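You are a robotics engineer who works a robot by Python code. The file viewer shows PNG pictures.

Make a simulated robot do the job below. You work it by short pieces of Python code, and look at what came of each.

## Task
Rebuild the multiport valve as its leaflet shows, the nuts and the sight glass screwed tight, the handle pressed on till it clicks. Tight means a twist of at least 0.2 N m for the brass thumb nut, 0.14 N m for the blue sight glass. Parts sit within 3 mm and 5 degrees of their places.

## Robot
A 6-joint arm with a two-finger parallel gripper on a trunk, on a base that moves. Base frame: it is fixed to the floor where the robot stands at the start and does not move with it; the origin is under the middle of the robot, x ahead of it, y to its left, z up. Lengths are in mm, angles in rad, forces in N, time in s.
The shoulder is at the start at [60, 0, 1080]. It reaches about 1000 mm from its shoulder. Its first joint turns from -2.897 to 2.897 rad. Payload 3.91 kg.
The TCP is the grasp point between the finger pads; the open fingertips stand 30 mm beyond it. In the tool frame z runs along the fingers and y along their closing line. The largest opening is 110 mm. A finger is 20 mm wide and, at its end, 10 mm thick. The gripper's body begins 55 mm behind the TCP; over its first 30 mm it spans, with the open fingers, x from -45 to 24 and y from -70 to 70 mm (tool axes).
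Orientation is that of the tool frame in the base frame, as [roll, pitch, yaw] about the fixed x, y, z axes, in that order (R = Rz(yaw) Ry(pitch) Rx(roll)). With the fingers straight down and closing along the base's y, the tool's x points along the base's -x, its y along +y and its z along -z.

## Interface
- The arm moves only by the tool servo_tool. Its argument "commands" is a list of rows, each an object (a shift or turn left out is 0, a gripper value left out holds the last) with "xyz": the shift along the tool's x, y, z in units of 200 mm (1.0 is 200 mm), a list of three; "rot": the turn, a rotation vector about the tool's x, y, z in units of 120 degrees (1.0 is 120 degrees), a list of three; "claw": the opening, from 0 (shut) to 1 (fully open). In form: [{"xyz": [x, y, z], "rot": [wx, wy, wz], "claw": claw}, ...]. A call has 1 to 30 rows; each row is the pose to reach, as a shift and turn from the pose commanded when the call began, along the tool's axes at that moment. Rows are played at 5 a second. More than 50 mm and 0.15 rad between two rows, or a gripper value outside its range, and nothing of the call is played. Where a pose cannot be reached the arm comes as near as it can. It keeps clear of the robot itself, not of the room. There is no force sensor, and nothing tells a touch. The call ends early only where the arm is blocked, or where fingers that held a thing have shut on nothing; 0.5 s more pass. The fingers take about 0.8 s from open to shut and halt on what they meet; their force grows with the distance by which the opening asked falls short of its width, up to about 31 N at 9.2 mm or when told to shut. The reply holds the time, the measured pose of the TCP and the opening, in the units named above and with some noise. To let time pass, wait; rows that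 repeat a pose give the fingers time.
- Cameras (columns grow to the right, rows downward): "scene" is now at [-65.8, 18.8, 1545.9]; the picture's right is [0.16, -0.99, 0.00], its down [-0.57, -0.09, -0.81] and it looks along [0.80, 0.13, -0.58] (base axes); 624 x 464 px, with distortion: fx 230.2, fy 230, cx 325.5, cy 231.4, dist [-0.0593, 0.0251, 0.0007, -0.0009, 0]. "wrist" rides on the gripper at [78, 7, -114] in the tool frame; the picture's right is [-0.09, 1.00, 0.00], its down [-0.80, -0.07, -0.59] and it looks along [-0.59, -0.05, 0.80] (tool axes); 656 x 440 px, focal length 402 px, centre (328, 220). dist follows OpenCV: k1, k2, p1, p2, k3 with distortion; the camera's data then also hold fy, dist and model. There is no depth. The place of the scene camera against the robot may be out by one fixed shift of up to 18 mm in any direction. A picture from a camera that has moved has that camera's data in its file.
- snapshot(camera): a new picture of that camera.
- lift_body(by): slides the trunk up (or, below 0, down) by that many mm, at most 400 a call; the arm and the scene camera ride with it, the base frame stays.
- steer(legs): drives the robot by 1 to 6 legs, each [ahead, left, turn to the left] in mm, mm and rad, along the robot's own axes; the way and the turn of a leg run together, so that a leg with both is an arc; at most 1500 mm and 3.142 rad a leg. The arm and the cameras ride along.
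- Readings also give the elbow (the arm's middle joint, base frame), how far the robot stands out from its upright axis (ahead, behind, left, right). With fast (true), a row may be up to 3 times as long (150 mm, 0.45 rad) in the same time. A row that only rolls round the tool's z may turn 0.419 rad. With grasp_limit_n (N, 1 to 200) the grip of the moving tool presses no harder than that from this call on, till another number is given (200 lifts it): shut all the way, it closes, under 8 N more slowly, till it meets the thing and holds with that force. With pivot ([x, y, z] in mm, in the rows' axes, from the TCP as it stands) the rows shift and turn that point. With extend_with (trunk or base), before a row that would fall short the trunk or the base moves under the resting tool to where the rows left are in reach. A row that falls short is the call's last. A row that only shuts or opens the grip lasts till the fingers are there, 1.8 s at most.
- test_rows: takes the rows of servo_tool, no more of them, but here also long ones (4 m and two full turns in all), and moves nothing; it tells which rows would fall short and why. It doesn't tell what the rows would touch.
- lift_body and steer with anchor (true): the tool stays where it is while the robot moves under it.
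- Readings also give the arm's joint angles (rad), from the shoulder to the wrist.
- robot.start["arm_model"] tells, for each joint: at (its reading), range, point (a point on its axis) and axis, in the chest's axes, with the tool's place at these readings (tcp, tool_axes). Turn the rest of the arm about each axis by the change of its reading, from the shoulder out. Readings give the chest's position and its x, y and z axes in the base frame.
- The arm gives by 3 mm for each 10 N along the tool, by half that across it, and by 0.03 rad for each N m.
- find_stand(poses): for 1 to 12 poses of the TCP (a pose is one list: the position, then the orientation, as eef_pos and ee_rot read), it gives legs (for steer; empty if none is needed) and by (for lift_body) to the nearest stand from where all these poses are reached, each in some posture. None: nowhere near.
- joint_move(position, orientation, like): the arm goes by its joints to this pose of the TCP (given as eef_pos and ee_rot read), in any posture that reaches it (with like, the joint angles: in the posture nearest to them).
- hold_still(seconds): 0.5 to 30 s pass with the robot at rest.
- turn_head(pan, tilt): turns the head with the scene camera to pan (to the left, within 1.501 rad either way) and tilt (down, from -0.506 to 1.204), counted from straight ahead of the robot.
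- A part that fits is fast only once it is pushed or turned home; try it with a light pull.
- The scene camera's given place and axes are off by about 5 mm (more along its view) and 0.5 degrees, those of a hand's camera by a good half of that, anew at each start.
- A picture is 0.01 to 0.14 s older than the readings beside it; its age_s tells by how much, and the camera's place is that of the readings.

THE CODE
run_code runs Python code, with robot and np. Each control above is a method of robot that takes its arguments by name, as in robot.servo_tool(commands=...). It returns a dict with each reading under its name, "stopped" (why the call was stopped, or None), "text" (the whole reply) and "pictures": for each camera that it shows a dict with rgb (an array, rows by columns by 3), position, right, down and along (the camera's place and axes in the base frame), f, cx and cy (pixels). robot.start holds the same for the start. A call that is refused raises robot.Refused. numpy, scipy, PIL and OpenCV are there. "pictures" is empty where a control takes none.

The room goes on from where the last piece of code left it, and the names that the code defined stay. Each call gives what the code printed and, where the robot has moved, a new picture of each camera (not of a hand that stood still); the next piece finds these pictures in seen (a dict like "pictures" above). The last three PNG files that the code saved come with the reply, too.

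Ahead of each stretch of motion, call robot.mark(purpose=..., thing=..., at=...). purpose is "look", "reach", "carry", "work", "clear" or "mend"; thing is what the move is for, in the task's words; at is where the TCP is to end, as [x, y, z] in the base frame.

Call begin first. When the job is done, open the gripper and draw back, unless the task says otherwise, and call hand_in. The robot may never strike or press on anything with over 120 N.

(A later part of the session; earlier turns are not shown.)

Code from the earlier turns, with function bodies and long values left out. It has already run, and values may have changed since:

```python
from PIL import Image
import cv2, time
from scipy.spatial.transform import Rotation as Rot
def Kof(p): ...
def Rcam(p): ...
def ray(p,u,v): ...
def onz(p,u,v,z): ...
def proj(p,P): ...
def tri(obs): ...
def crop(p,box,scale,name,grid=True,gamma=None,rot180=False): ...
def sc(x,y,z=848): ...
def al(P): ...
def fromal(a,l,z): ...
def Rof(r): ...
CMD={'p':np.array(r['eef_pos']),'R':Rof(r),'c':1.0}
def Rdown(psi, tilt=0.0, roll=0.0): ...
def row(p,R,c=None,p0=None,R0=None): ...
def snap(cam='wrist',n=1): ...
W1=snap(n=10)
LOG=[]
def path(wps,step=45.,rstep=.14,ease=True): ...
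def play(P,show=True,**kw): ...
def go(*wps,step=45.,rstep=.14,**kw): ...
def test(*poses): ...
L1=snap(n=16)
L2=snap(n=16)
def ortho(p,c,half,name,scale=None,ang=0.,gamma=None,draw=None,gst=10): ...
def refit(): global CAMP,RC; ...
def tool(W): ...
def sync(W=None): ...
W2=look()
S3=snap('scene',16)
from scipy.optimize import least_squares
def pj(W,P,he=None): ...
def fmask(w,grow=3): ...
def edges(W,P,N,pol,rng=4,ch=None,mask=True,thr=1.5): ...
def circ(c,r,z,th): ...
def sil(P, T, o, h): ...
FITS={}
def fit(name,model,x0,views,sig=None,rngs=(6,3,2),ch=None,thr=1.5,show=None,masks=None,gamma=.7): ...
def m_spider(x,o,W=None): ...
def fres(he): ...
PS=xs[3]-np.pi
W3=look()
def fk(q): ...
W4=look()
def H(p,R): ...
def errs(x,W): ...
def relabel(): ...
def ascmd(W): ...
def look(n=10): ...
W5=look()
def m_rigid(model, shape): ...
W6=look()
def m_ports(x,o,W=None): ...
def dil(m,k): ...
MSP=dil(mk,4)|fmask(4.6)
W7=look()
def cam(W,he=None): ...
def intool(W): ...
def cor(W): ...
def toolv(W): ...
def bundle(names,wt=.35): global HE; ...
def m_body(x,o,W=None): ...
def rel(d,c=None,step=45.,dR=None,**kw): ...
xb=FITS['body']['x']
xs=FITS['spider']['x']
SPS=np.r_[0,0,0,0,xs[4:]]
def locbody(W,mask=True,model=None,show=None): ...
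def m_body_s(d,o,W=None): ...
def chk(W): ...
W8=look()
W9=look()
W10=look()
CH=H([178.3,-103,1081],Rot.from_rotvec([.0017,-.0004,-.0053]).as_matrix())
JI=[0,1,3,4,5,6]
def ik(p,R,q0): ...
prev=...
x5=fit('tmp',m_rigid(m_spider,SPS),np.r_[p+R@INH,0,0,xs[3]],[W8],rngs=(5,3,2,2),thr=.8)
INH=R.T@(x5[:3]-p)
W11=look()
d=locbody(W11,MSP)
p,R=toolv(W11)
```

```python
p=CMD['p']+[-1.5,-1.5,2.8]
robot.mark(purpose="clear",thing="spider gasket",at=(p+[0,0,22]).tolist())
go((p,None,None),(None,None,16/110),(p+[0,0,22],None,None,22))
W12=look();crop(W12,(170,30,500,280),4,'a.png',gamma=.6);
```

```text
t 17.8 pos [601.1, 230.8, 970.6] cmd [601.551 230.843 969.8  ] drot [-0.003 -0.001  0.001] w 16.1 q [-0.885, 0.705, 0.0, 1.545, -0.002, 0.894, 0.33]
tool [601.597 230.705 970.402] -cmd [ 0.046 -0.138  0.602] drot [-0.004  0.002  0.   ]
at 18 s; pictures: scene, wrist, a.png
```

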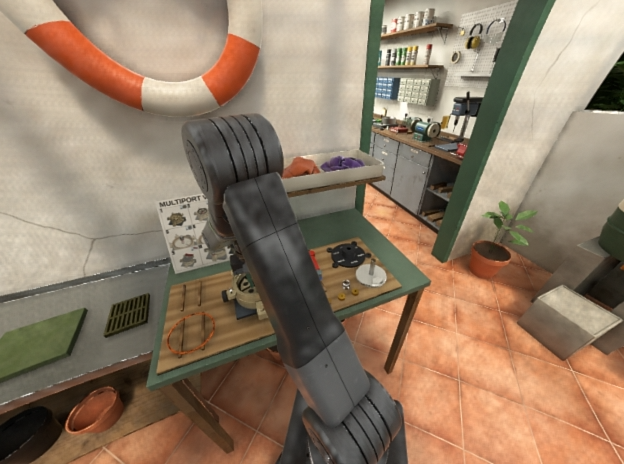

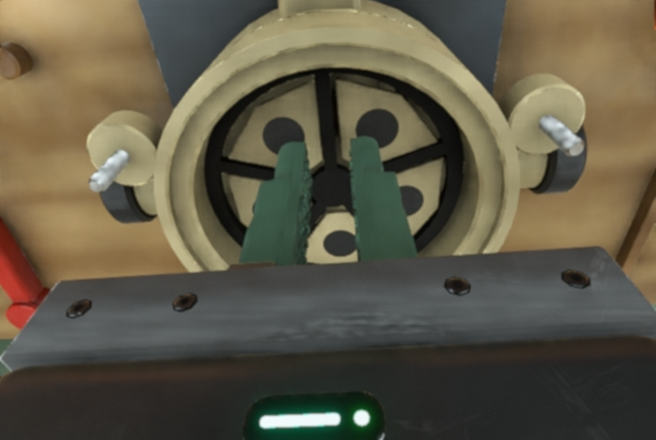

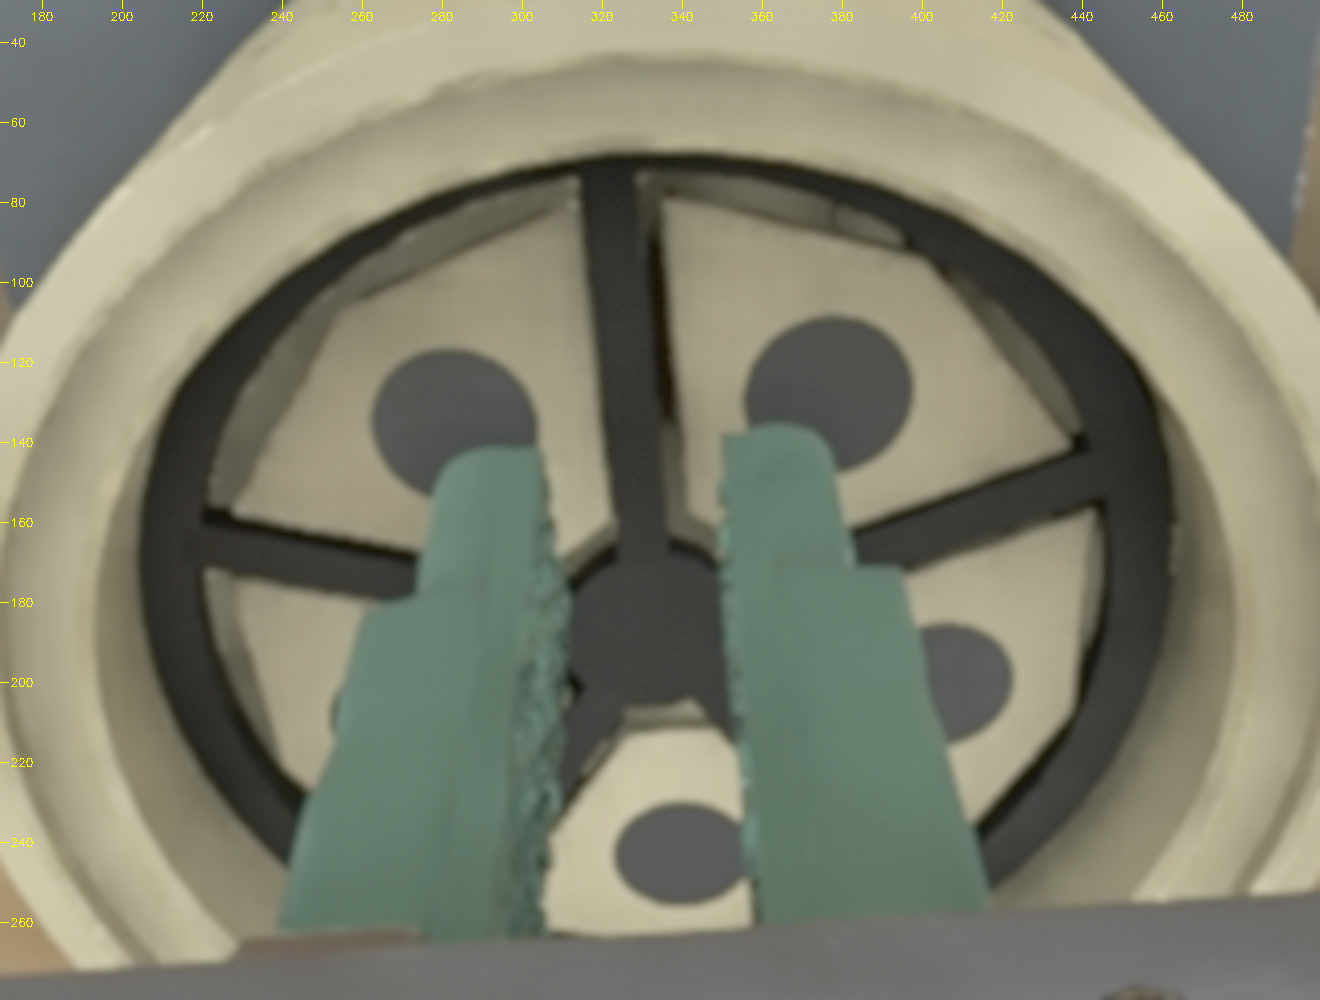

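```python
FITS['spider']['sig'][4]=1e3
x=xb.copy();x[2]=919.7;sg=np.full(14,1e3)
fit('body',m_body,x,[W1,W6,W7,W8,W9,W10,W12],masks=[True,MSP,MSP,MSP,MSP,MSP,True],rngs=(5,4))
FITS['body']['sig'][2]=.4
bundle(['body','spider']);xb=FITS['body']['x'];xs=FITS['spider']['x'];SPS=np.r_[0,0,0,0,xs[4:]]
print(toolv(W10)[0])
def m_sp2(x,o,W=None):
    P,T,pol=m_spider(np.r_[x[:4],xs[4:7],x[4]],o);return P,T,pol
mk=np.ones((440,656),np.uint8);cv2.fillPoly(mk,[pj(W12,circ(xb[:2],xb[11],xb[10],np.radians(np.arange(360)))[0]).astype(np.int32)],0)
x=fit('tmp',m_sp2,np.r_[xb[:2],921,xb[3]+np.pi,3],[W12],masks=[dil(mk,3)|fmask(16)],rngs=(6,3,2,2),show='a.png');print(x[:3]-xb[:3])
S4=snap('scene',16)
# scene camera offset from things already measured
def sres(d):
    S=dict(S3);S['position']=S3['position']+d
    return np.r_[(proj(S,NUT)-NUV).ravel(),d/30]
C1=cor(W1);NUT=np.array([onz(C1,u,v,876) for u,v in((122,165.5),(92.5,190.5),(65,214),(40,236.5))]);print(NUT,[al(n) for n in NUT])
NUV=np.array([(312.3,305.4),(327.1,300.3),(341.3,295.3),(355.1,290.6)])
ds=least_squares(sres,np.zeros(3)).x;print(ds,sres(ds))
SC=dict(S3);SC['position']=S3['position']+ds
ortho(SC,fromal(660,-440,872),210,'b.png',ang=PS,gst=20);
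```

```text
body [623.284 244.951 918.004   0.554  35.041   9.058 940.373  88.716   1.992  13.737 937.105  61.655 941.984  70.533] n [331, 199, 170, 169, 171, 166, 207] med 0.7 rms 1.31
HE [-0.034  1.114  1.758 -0.109 -4.13  -1.498] +- [0.249 0.302 0.353 1.472 1.417 1.508]
[[ 0.   0.2 -0.3 -0.9 -0.6  0.6]
 [-0.1 -0.4  0.6  1.1 -0.2  1.4]
 [-0.3 -0.3  0.3  0.9 -0.1 -1.1]
 [-0.6  0.6 -0.2 -1.  -1.2 -0.9]
 [ 0.4 -0.3 -0.3  0.4  1.   0.2]
 [ 0.1  0.7 -1.  -0.6 -0.   0.2]
 [ 0.7 -0.1  0.7 -0.6  1.3 -0.1]
 [-0.4 -0.3 -0.4  1.2 -1.1 -0.7]
 [-0.  -0.  -0.2 -0.1  0.  -0.2]
 [ 0.2  0.1  0.6 -0.5  0.1  0.3]]
body [622.673 244.822 919.531   0.553  34.8     9.117 943.6    87.55    2.003  13.584 938.742  61.293 943.828  69.902] +- [0.34 0.25 0.34 0.   0.08 0.03 0.46 0.21 0.   0.05 0.34 0.13 0.33 0.15] med 0.17
spider [573.87  483.846 876.369   3.695  60.341  53.578   5.661   5.07 ] +- [0.48 0.42 0.77 0.   0.19 0.17 0.09 0.21] med 0.12
[601.428 231.285 950.903]
tmp [622.39  243.611 921.25    3.709   4.756] n [94] med 0.29 rms 0.49
[-0.283 -1.211  1.72 ]
[[ 593.006   38.113  876.   ]
 [ 620.536   -7.486  876.   ]
 [ 648.766  -53.935  876.   ]
 [ 678.347 -100.743  876.   ]] [array([ 523.799, -280.612,  876.   ]), array([ 523.116, -333.873,  876.   ]), array([ 522.578, -388.225,  876.   ]), array([ 522.998, -443.596,  876.   ])]
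[  4.746   4.58  -13.399] [ 0.271 -0.28  -0.047  0.016 -0.079  0.244 -0.173  0.061  0.158  0.153 -0.447]
at 18 s; pictures: a.png, b.png
```

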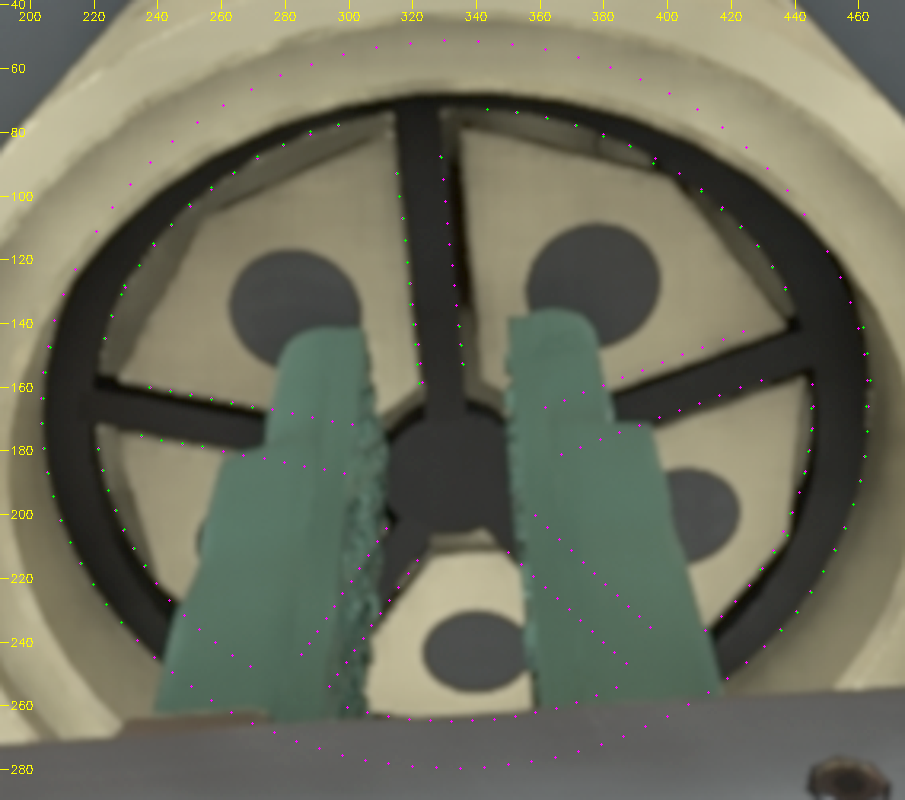

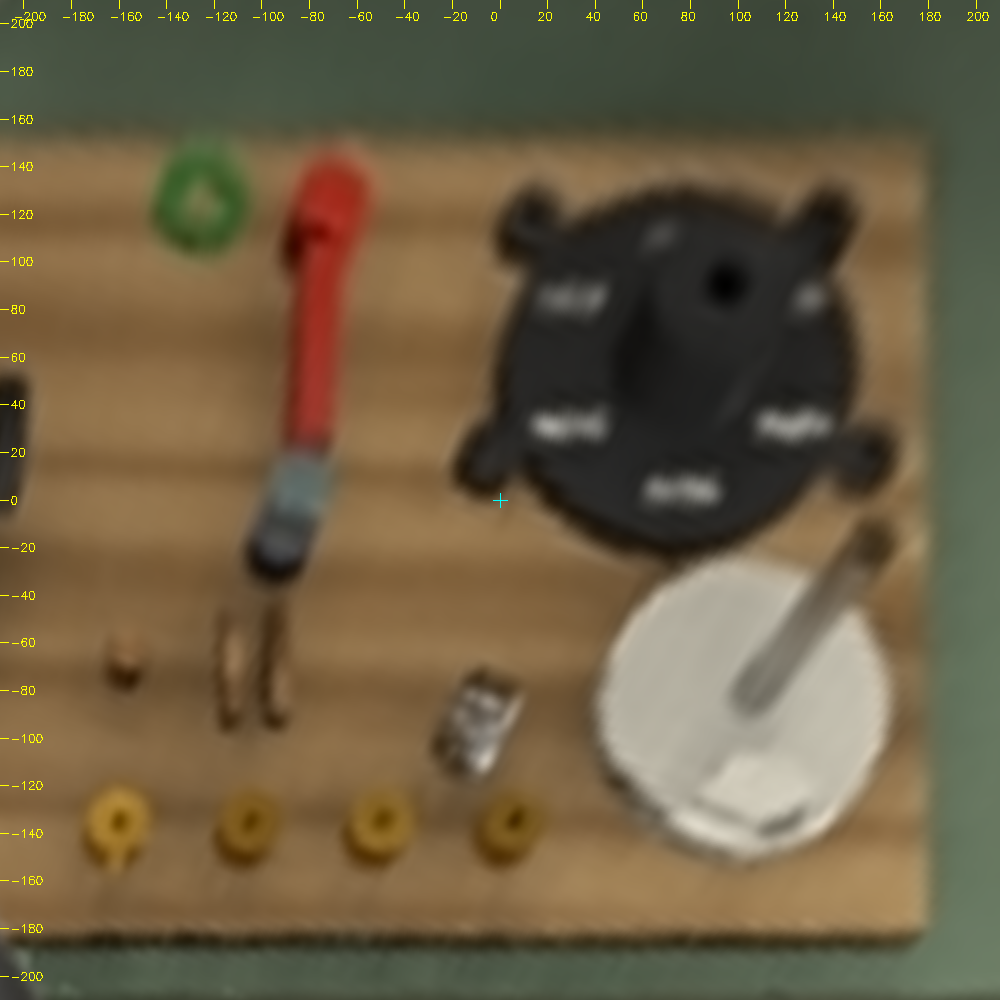

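```python
def spline(pts,R1=None,c1=None,step=45.,rstep=.14,rspan=(0,1),cspan=(0,1)):
    """smooth path from the commanded pose through corner points (rounded), turning and opening on the way"""
    Q=[CMD['p']]+[np.array(p,float) for p in pts]
    D=[Q[0]]
    for i in range(1,len(Q)-1):
        a,b,c=Q[i-1],Q[i],Q[i+1];la,lc=np.linalg.norm(a-b),np.linalg.norm(c-b);r_=min(30,la*.5,lc*.5)
        s,e=b+(a-b)/la*r_,b+(c-b)/lc*min(lc*.5,r_*1.6)
        D+=[(1-t)**2*s+2*t*(1-t)*b+t*t*e for t in np.linspace(0,1,12)]
    D=np.array(D+[Q[-1]]);L=np.r_[0,np.cumsum(np.linalg.norm(np.diff(D,axis=0),axis=1))]
    R0,c0=CMD['R'],CMD['c'];R1=R0 if R1 is None else R1;c1=c0 if c1 is None else c1
    rv=Rot.from_matrix(R0.T@R1).as_rotvec() if np.ndim(R1)==2 else np.array(R1,float)
    n=int(max(1,np.ceil(L[-1]/step),np.ceil(np.linalg.norm(rv)/rstep/(rspan[1]-rspan[0]))));out=[]
    for i in range(1,n+1):
        t=i/n;f=lambda s:np.clip((t-s[0])/(s[1]-s[0]),0,1)
        out.append((np.array([np.interp(t*L[-1],L,D[:,k]) for k in range(3)]),R0@Rot.from_rotvec(rv*f(rspan)).as_matrix(),c0+(c1-c0)*f(cspan)))
    return out
RT=fromal(572,-542,0)
robot.mark(purpose="reach",thing="rotor",at=[RT[0],RT[1],940])
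p=CMD['p']
play(spline([p+[0,0,70],fromal(595,-390,1040)],Rdown(PS-1.0),40/110,rspan=(.15,1),cspan=(.15,.6)))
W13=look()
go((RT+[0,0,1010],Rdown(PS-np.pi/2),None))
W14=look();Image.fromarray(W13['rgb']).resize((1312,880),Image.BICUBIC).save('a.png')
```

```text
t 20.9 pos [710.9, -13.9, 1039.2] cmd [ 711.216  -17.219 1040.   ] drot [ 0.005 -0.001  0.005] w 41.0 q [-0.33, 0.567, 0.0, 1.529, 0.003, 1.042, 0.764]
tool [ 711.77   -15.436 1040.34 ] -cmd [0.554 1.783 0.34 ] drot [ 0.004 -0.001  0.003]
t 22.4 pos [769.4, -158.2, 1011.4] cmd [ 771.905 -158.463 1010.   ] drot [ 0.001  0.001 -0.004] w 41.0 q [-0.028, 0.707, 0.0, 1.386, 0.002, 1.049, 1.042]
tool [ 768.861 -158.952 1010.962] -cmd [-3.044 -0.489  0.962] drot [ 0.     0.003 -0.004]
at 22 s; pictures: scene, wrist, a.png
```

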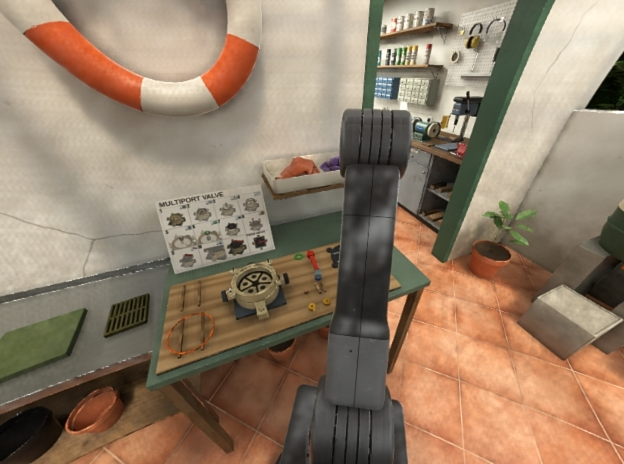

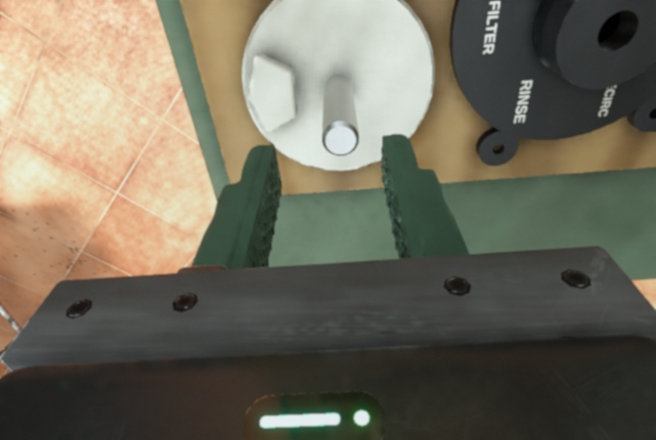

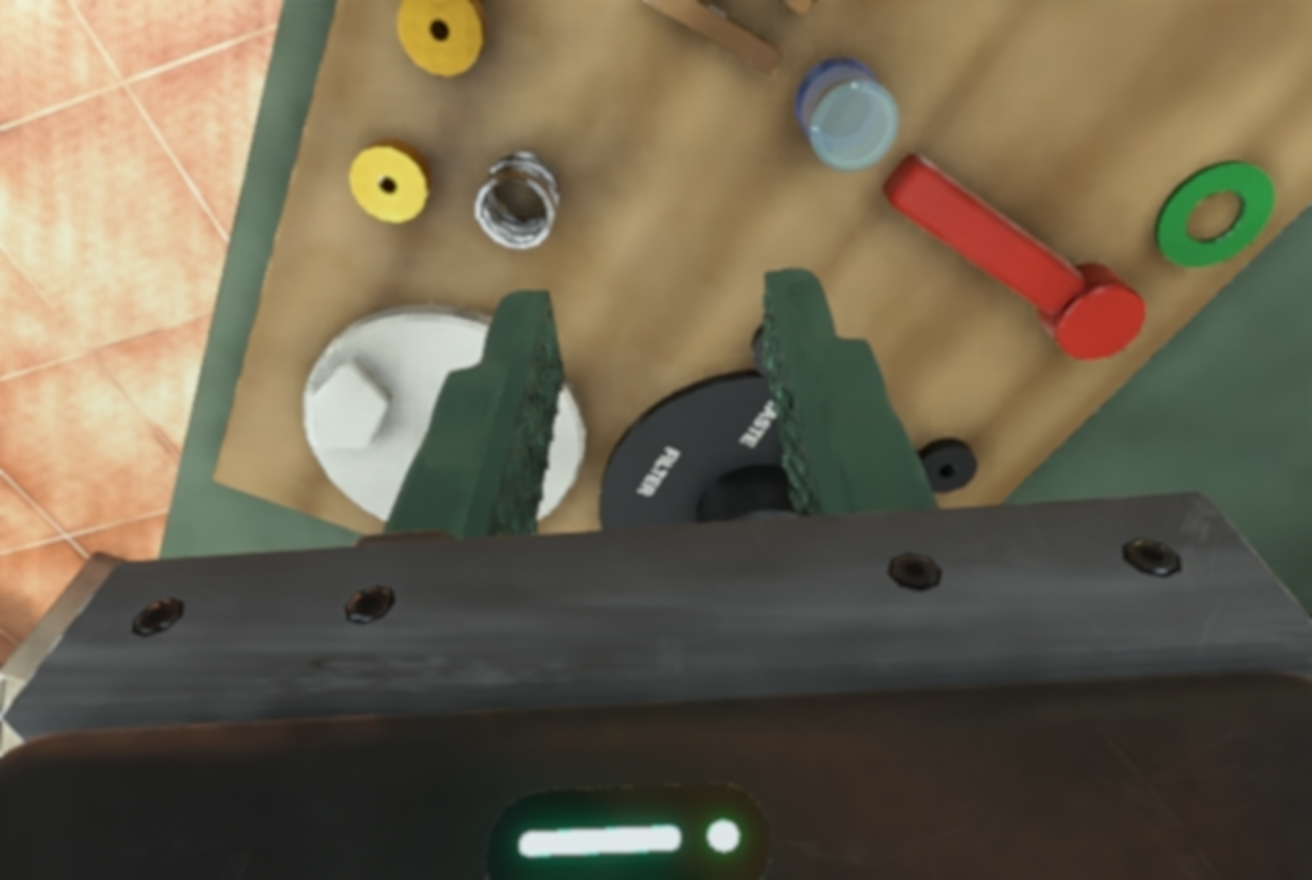

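```python
def m_disc(x,o,W=None,pol=-1):
    cx,cy,z,r_,h=x;P,T=circ((cx,cy),r_,z,np.radians(np.arange(0,360,4.)));return sil(P,T,o,h),T,pol
xr=fit('rotor',m_disc,[RT[0],RT[1],869,59,7],[W13,W14],rngs=(14,6,3,2),ch=[0,0,1],show='a.png')
C13,C14=cor(W13),cor(W14)
crop(W14,(230,20,450,180),6,'b.png',gamma=1.8)
def onaxis(C,u,v,c):
    o,d=ray(C,u,v);t=((np.array(c[:2])-o[:2])@d[:2])/(d[:2]@d[:2]);return o+t*d
print('stem top',onaxis(C14,340.5,139,xr))
a=crop(L1,(305,118,425,200),9,'c.png',rot180=True);b=crop(L2,(420,0,540,60),9,'c.png',rot180=True);Image.fromarray(np.vstack([a,b])).save('c.png')
```

```text
rotor [ 775.312 -161.856  871.343   60.075   -2.471] n [35, 58] med 0.25 rms 0.62
stem top [ 775.598 -161.692  948.467]
at 22 s; pictures: a.png, b.png, c.png
```

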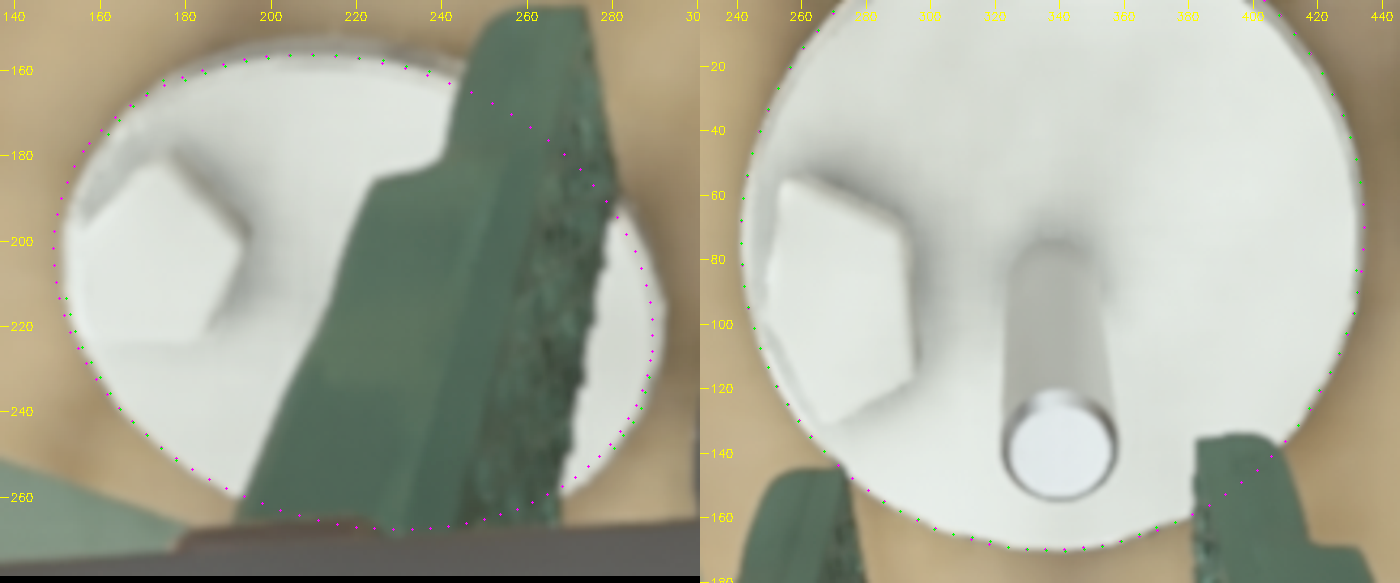

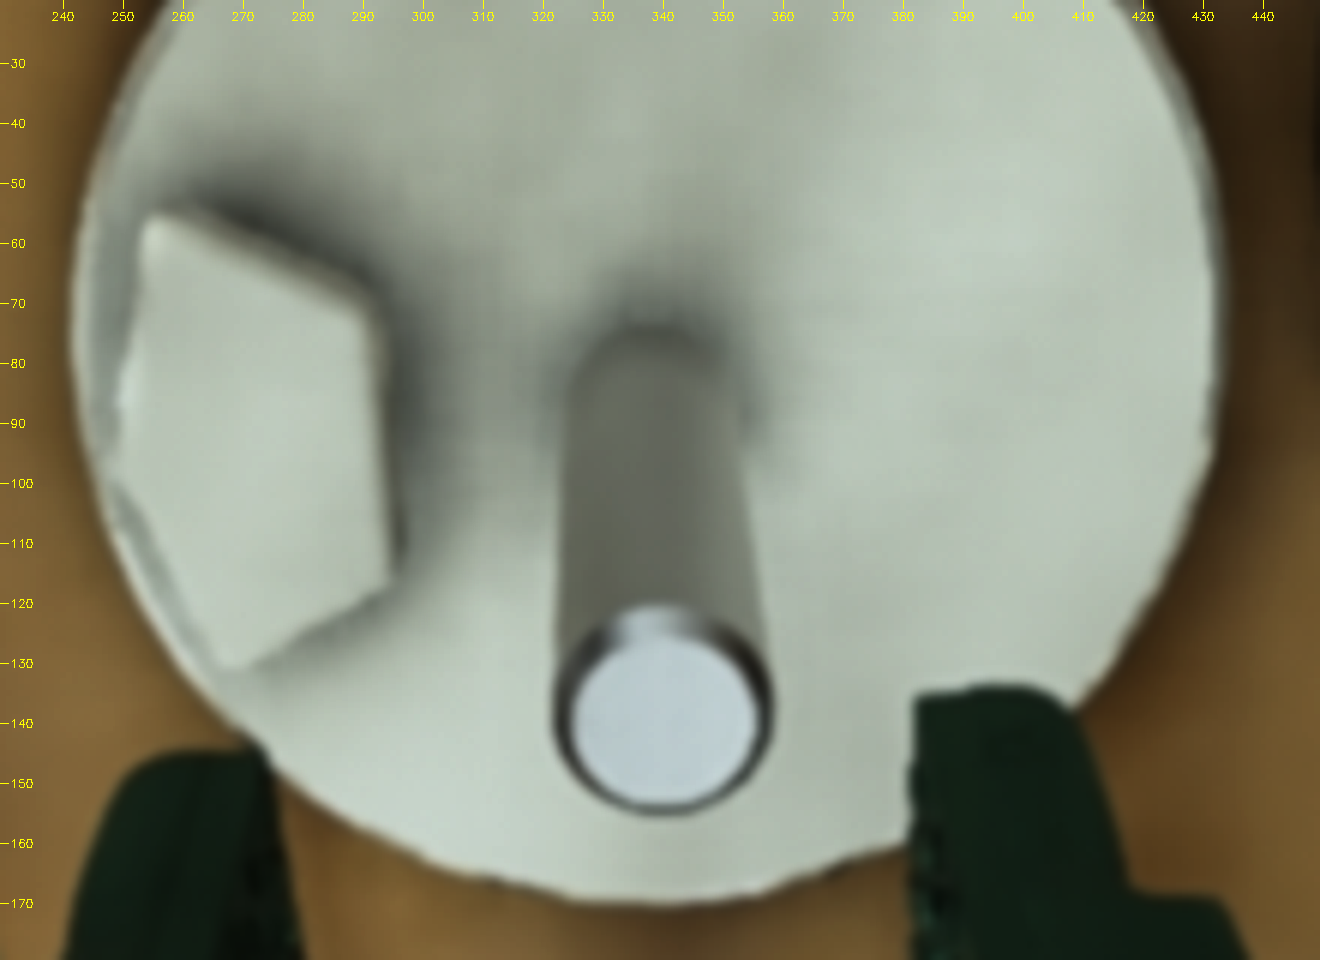

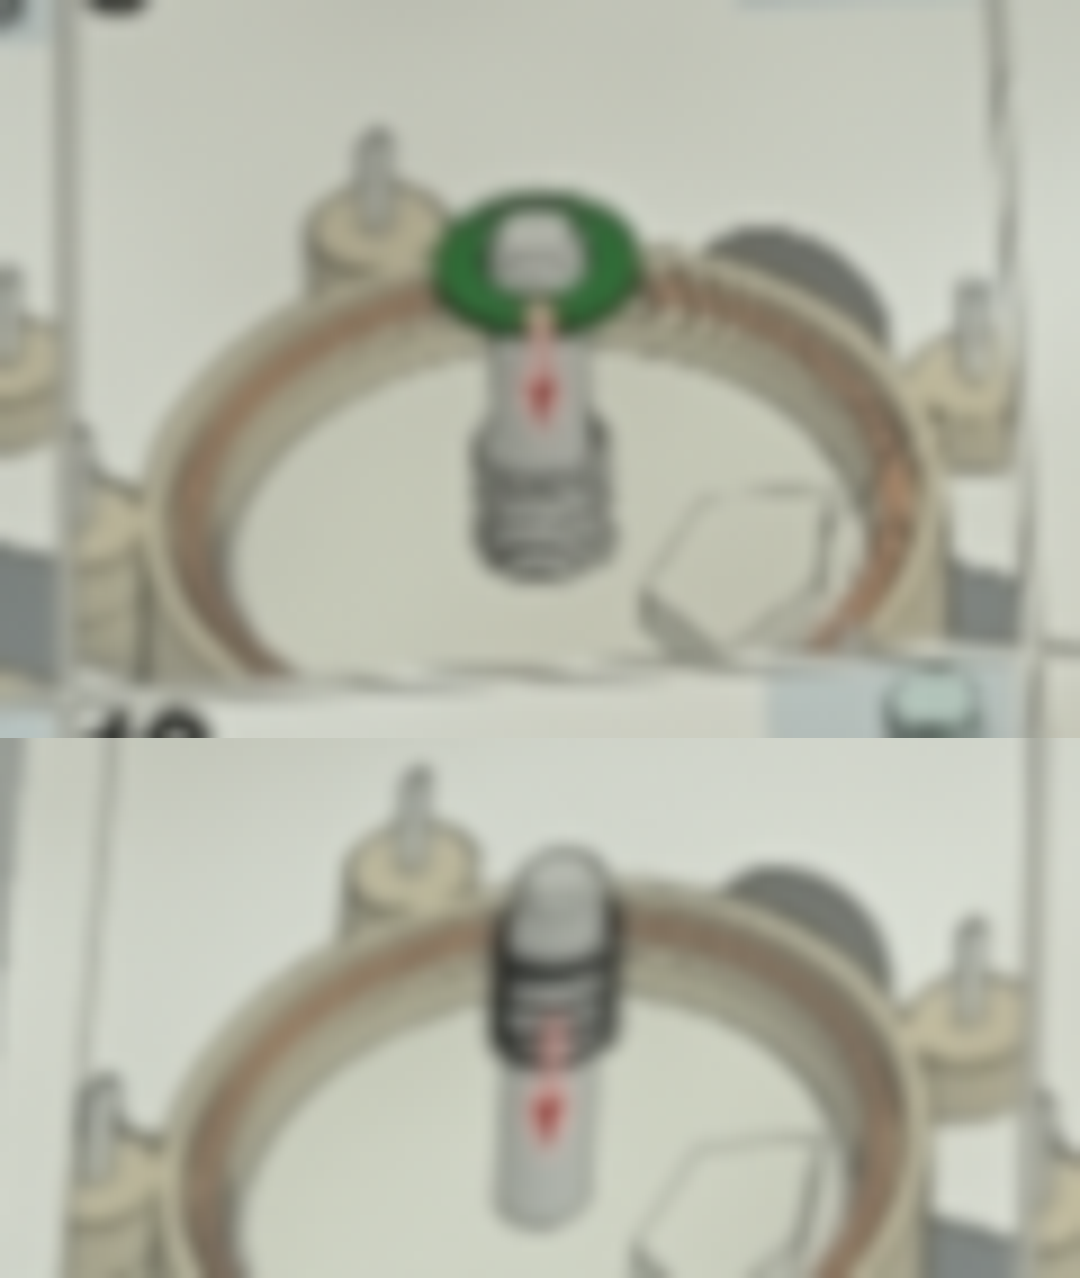

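```python
pad=np.array([onz(C14,u,v,881) for u,v in((253.5,56),(289.5,72.5),(294,117),(268,131.5),(248.5,96))]);print(np.array([al(p)-al(np.r_[xr[:2],0]) for p in pad]))
PSR=PS-np.pi/2
go(([xr[0]+1,xr[1],985],None,None),([xr[0]+1,xr[1],948],None,None,25))
W15=look();crop(W15,(180,20,480,280),4,'a.png',gamma=1.5);
```

```text
[[-47.006  24.95  881.   ]
 [-27.627  13.751 881.   ]
 [-28.938 -13.839 881.   ]
 [-47.156 -22.032 881.   ]
 [-54.848   2.1   881.   ]]
t 23.4 pos [775.6, -161.5, 947.8] cmd [ 776.312 -161.856  948.   ] drot [-0.     0.004 -0.   ] w 41.0 q [-0.021, 0.815, 0.0, 1.408, 0.0, 0.92, 1.035]
tool [ 775.861 -163.949  947.073] -cmd [-0.451 -2.092 -0.927] drot [ 0.001  0.004 -0.003]
at 23 s; pictures: scene, wrist, a.png
```

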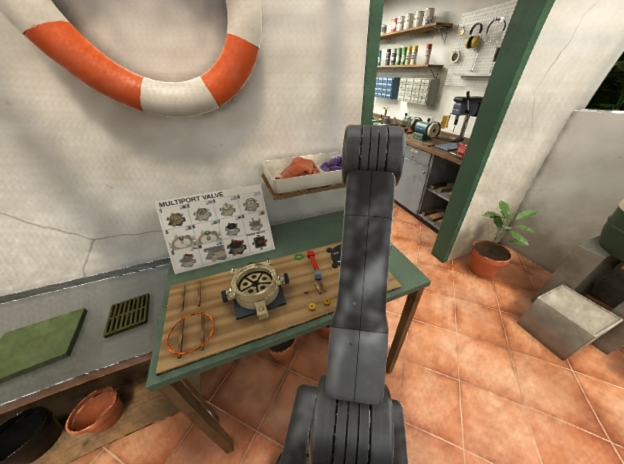

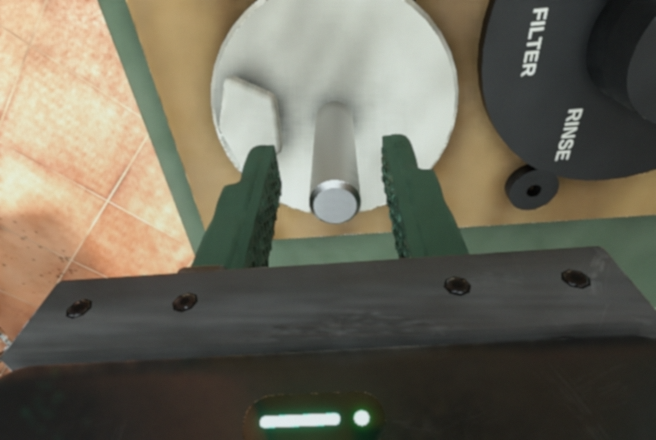

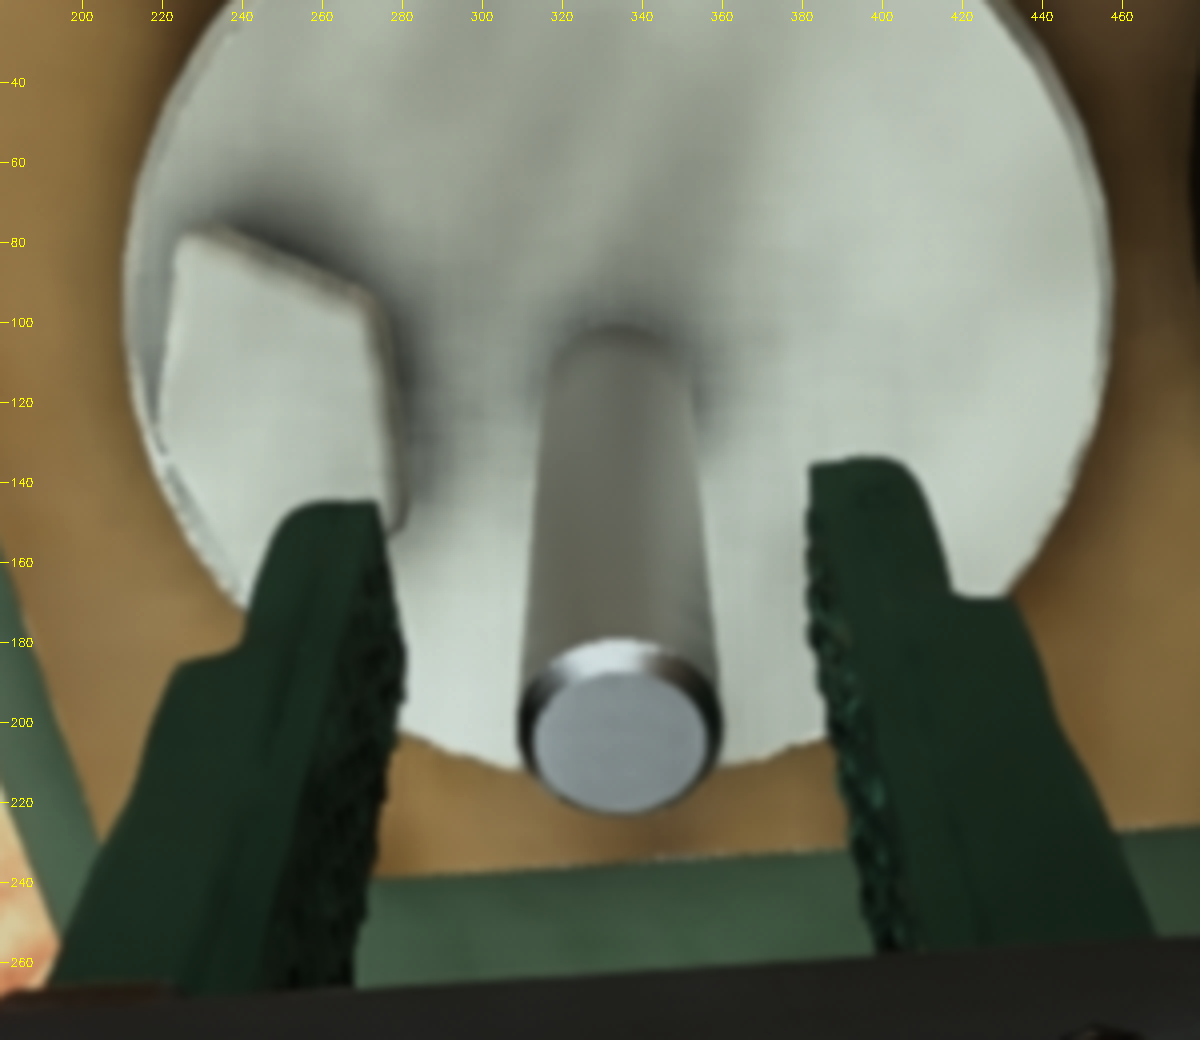

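```python
def m_rotor(x,o,W=None):
    cx,cy,z,r_,zs,rs=x;b=np.arctan2(cy-o[1],cx-o[0])
    P,T=circ((cx,cy),r_,z,b+np.radians(np.arange(-124,125,4.)));P2,T2=circ((cx,cy),rs,zs,b+np.radians(np.arange(-140,141,8.)))
    return np.vstack([P,P2]),np.vstack([T,T2]),-1
xr=fit('rotor',m_rotor,[775.3,-161.8,871,59.5,948,7.5],[W13,W14,W15],rngs=(6,4,3),ch=[0,0,1])
p,R=toolv(W15);x=fit('tmp',m_rotor,xr,[W15],sig=[9,9,.01,.01,.01,.01],ch=[0,0,1]);print('stem in tool',R.T@(np.r_[x[:2],x[4]]-p))
go((None,None,0.))
robot.mark(purpose="carry",thing="rotor",at=[xb[0],xb[1],1006])
p=CMD['p']
play(spline([p+[0,0,85],fromal(600,-370,1072),[xb[0],xb[1],1072]],Rdown(PS),rspan=(.08,1)))
W16=look()
```

```text
rotor [ 776.029 -161.48   872.892   59.327  951.306    7.107] n [37, 86, 75] med 0.59 rms 1.11
tmp [ 776.215 -161.59   872.894   59.325  951.301    7.107] n [74] med 0.19 rms 0.39
stem in tool [ 1.833  1.526 -4.227]
t 24.1 pos [775.6, -161.6, 948.3] cmd [ 776.312 -161.856  948.   ] drot [-0.001  0.006 -0.   ] w 17.3 q [-0.021, 0.815, 0.0, 1.407, -0.002, 0.923, 1.035]
t 27.8 pos [625.0, 247.9, 1072.6] cmd [ 622.673  244.822 1072.   ] drot [ 0.001 -0.001 -0.002] w 17.3 q [-0.869, 0.607, 0.0, 1.36, 0.0, 1.175, 0.311]
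tool [ 624.894  247.451 1071.198] -cmd [ 2.221  2.629 -0.802] drot [ 0.001  0.002 -0.   ]
at 28 s; pictures: scene, wrist
```

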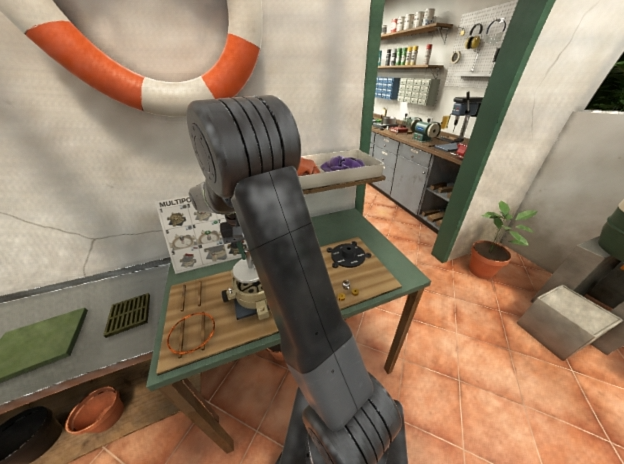

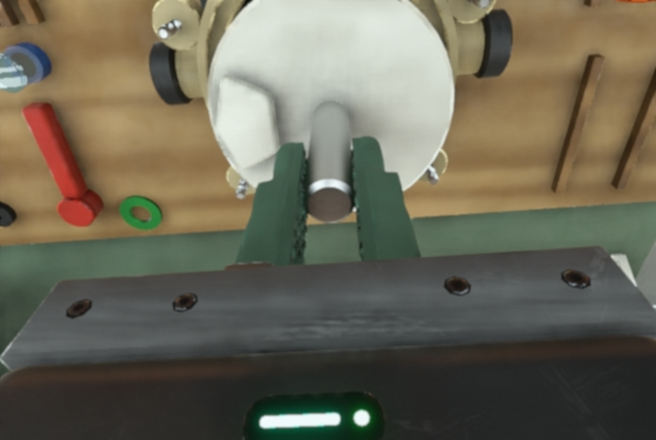

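```python
def m_ring(x,o,W=None):
    cx,cy,z,ro,ri,h=x;th=np.radians(np.arange(0,360,10.));P,T=circ((cx,cy),ro,z,th);P2,T2=circ((cx,cy),ri,z,th)
    P=np.vstack([P,P2]);T=np.vstack([T,-T2]);return sil(P,T,o,h),T,-1
w0,e=tri([(cor(W6),128,261),(cor(W13),607,107),(cor(W16),141,213)]);print(w0,e)
GR=[-1.5,1.5,0]
xw=fit('washer',m_ring,np.r_[w0,19,10,3],[W6,W13,W16],ch=GR,show='a.png')
bundle(['body','spider','rotor','washer']);xb=FITS['body']['x'];xr=FITS['rotor']['x'];xw=FITS['washer']['x']
def rot_in(W,show=None):
    p,R=toolv(W);sh=np.r_[0,0,0,xr[3],xr[4]-xr[2],xr[5]]
    def m(x,o,W=None):
        P,T,pol=m_rotor(x,o);return P[:63],T[:63],pol
    x=fit('tmp',m_rigid(m,sh),np.r_[p+R@[1.8,0,74.2],0,0,0],[W],sig=[9,9,.5,.01,.01,1e-4],ch=[0,0,1],show=show);print('disc in tool',R.T@(x[:3]-p));return R.T@(x[:3]-p)
INH=rot_in(W16,'b.png')
p,R=toolv(W16);print('offset',p+R@INH-xb[:3])
```

```text
[849.514 148.665 857.915] [0.89, 0.17, 0.93]
washer [850.72  148.707 857.718  20.146  10.11    1.394] n [57, 72, 72] med 0.34 rms 0.46
HE [ 0.29   0.993  1.513  0.291 -5.104 -0.318] +- [0.206 0.293 0.348 1.379 1.115 1.134]
[[ 0.   0.2 -0.3 -0.8 -0.5  0.2]
 [-0.1 -0.5  0.6  1.5  0.1  1.6]
 [-0.2 -0.3  0.3  1.   0.  -1.1]
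 [-0.6  0.5 -0.2 -0.9 -1.2 -0.8]
 [ 0.4 -0.4 -0.3  0.5  1.1  0.2]
 [ 0.1  0.6 -1.  -0.5  0.   0.3]
 [ 0.7 -0.1  0.7 -0.5  1.3 -0.1]
 [-0.4 -0.3 -0.3  1.  -1.2 -0.7]
 [-0.1  0.  -0.2 -0.2 -0.  -0.3]
 [ 0.2  0.2  0.6 -0.6  0.1  0.3]
 [-0.1 -0.1 -0.1  0.5 -0.6  0.4]
 [ 0.3  0.5  0.4 -0.6  1.6  0.8]
 [-0.  -0.5 -0.4  0.6 -0.5 -0.4]
 [-0.2  0.1 -0.1 -0.6 -1.1 -0.3]]
body [622.232 244.841 919.547   0.551  34.797   9.117 943.645  87.547   2.002  13.581 938.774  61.286 943.864  69.894] +- [0.31 0.24 0.34 0.   0.08 0.03 0.46 0.21 0.   0.05 0.34 0.13 0.33 0.15] med 0.17
spider [573.57  483.817 876.587   3.694  60.308  53.546   5.657   5.065] +- [0.48 0.41 0.76 0.   0.19 0.17 0.09 0.21] med 0.12
rotor [ 776.627 -162.158  869.927   60.329  948.7      7.274] +- [0.55 0.75 1.65 0.43 1.19 0.08] med 0.16
washer [849.981 148.276 858.485  20.092  10.095   1.547] +- [1.26 0.45 1.3  0.17 0.15 0.44] med 0.14
tmp [624.849 247.197 993.564   0.008   0.005   0.   ] n [38] med 0.15 rms 0.21
disc in tool [ 0.144  0.085 77.86 ]
offset [ 2.617  2.357 74.017]
at 28 s; pictures: a.png, b.png
```

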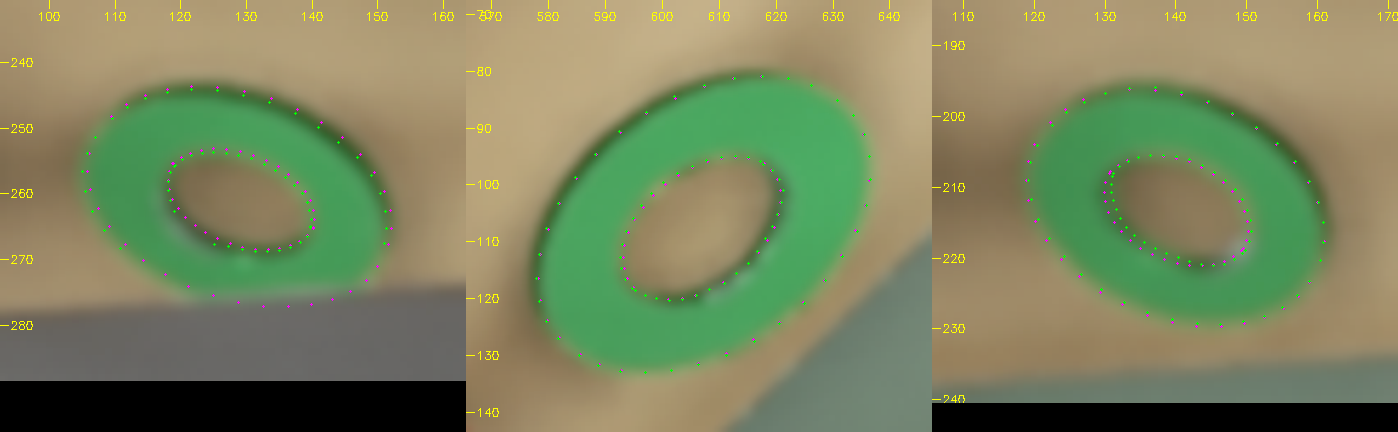

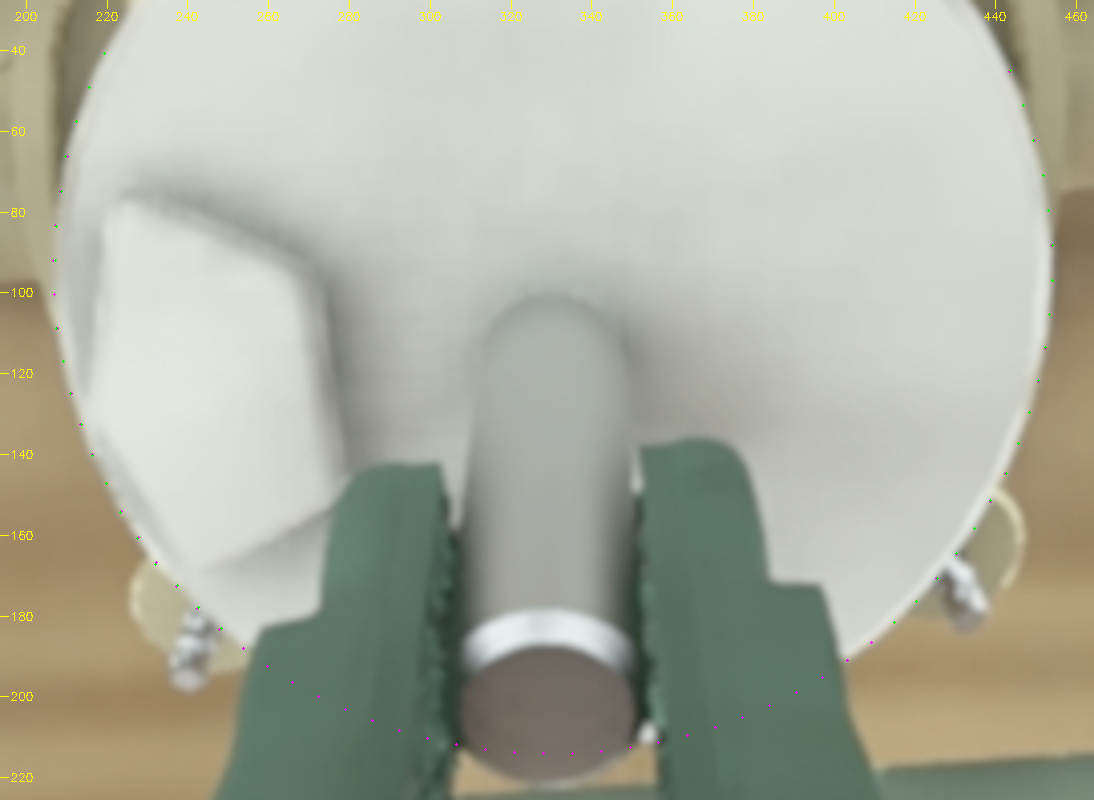

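```python
rel([-2.2,-2.0,-37],step=20)
W17=look()
def discmask(W,INH,r_,h,w):
    p,R=toolv(W);m=np.zeros((440,656),np.uint8);th=np.radians(np.arange(0,360,5.))
    P=np.vstack([circ(INH,r_,INH[2]+dz,th)[0] for dz in(0,h)])@R.T+p
    cv2.fillConvexPoly(m,cv2.convexHull(pj(W,P).astype(np.int32)),1);return dil(m,4)|fmask(w)
MRO=discmask(W17,INH,60.3,13,17.3)
def chk2(W,M,show=None):
    d=locbody(W,M,show=show);p,R=toolv(W);o=p+R@INH-xb[:3];print('offset by pose',o,'by picture',o-d[:3]);return o-d[:3]
chk2(W17,MRO,'a.png');
```

```text
t 28.8 pos [622.7, 243.6, 1033.4] cmd [ 620.473  242.822 1035.   ] drot [ 0.001 -0.001 -0.002] w 17.3 q [-0.869, 0.648, 0.0, 1.414, 0.0, 1.079, 0.311]
tool [ 623.011  244.787 1034.813] -cmd [ 2.538  1.966 -0.187] drot [ 0.     0.002 -0.001]
tmpb [0.706 0.757 1.603 0.001] n [64] med 0.16 rms 0.32
offset by pose [ 0.485 -0.056 37.407] by picture [-0.221 -0.813 35.803]
at 29 s; pictures: scene, wrist, a.png
```

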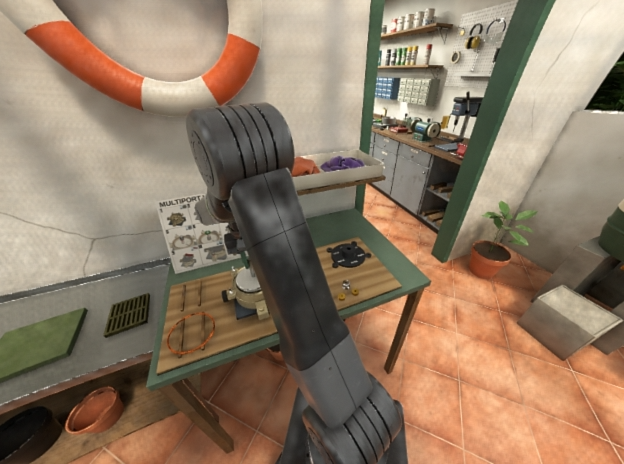

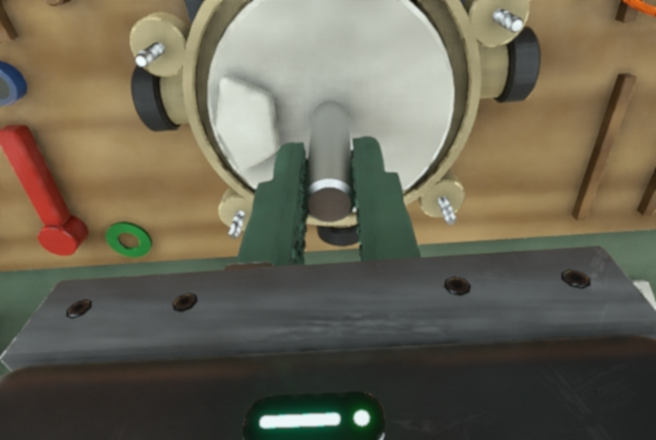

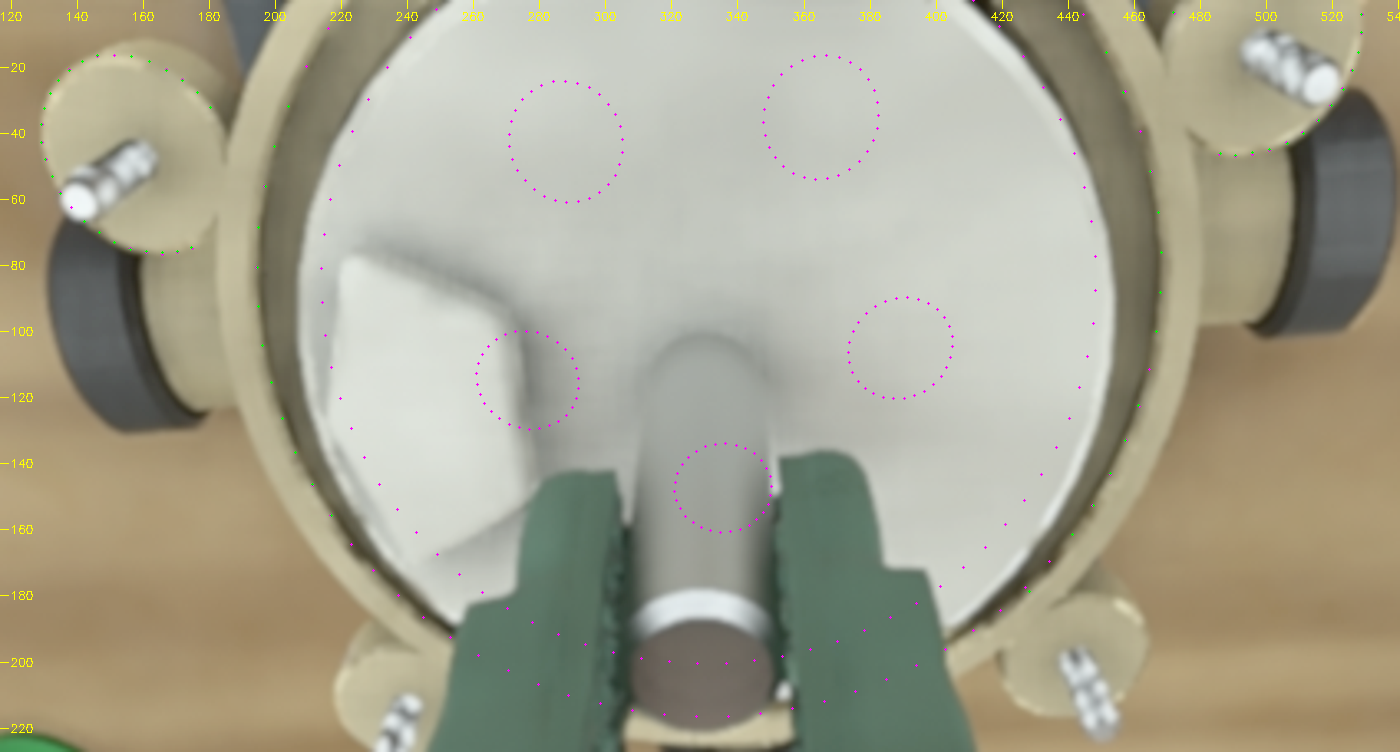

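```python
rel([-.1,.3,-11],step=6)
W18=look();chk2(W18,MRO)
if tool(W18)[0][2]-CMD['p'][2]<2.5:
    rel([0,0,-11.5],step=6)
    W19=look();chk2(W19,MRO)
```

```text
t 29.7 pos [622.2, 244.9, 1022.9] cmd [ 620.373  243.122 1024.   ] drot [ 0.001 -0.001 -0.002] w 17.3 q [-0.871, 0.663, 0.0, 1.424, 0.0, 1.054, 0.312]
tool [ 622.732  244.254 1023.073] -cmd [ 2.359  1.132 -0.927] drot [-0.002 -0.    -0.001]
tmpb [ 1.249 -0.848  0.469  0.001] n [71] med 0.16 rms 0.46
offset by pose [ 0.367 -0.742 25.667] by picture [-0.882  0.106 25.198]
t 30.3 pos [621.4, 244.5, 1012.0] cmd [ 620.373  243.122 1012.5  ] drot [ 0.001 -0.001 -0.002] w 17.3 q [-0.869, 0.677, 0.0, 1.438, 0.0, 1.026, 0.312]
tool [ 622.545  242.687 1011.139] -cmd [ 2.172 -0.435 -1.361] drot [-0.001 -0.001 -0.002]
tmpb [ 1.447 -1.446 -0.245 -0.001] n [96] med 0.16 rms 0.38
offset by pose [ 0.191 -2.268 13.733] by picture [-1.256 -0.822 13.978]
at 30 s; pictures: scene, wrist
```

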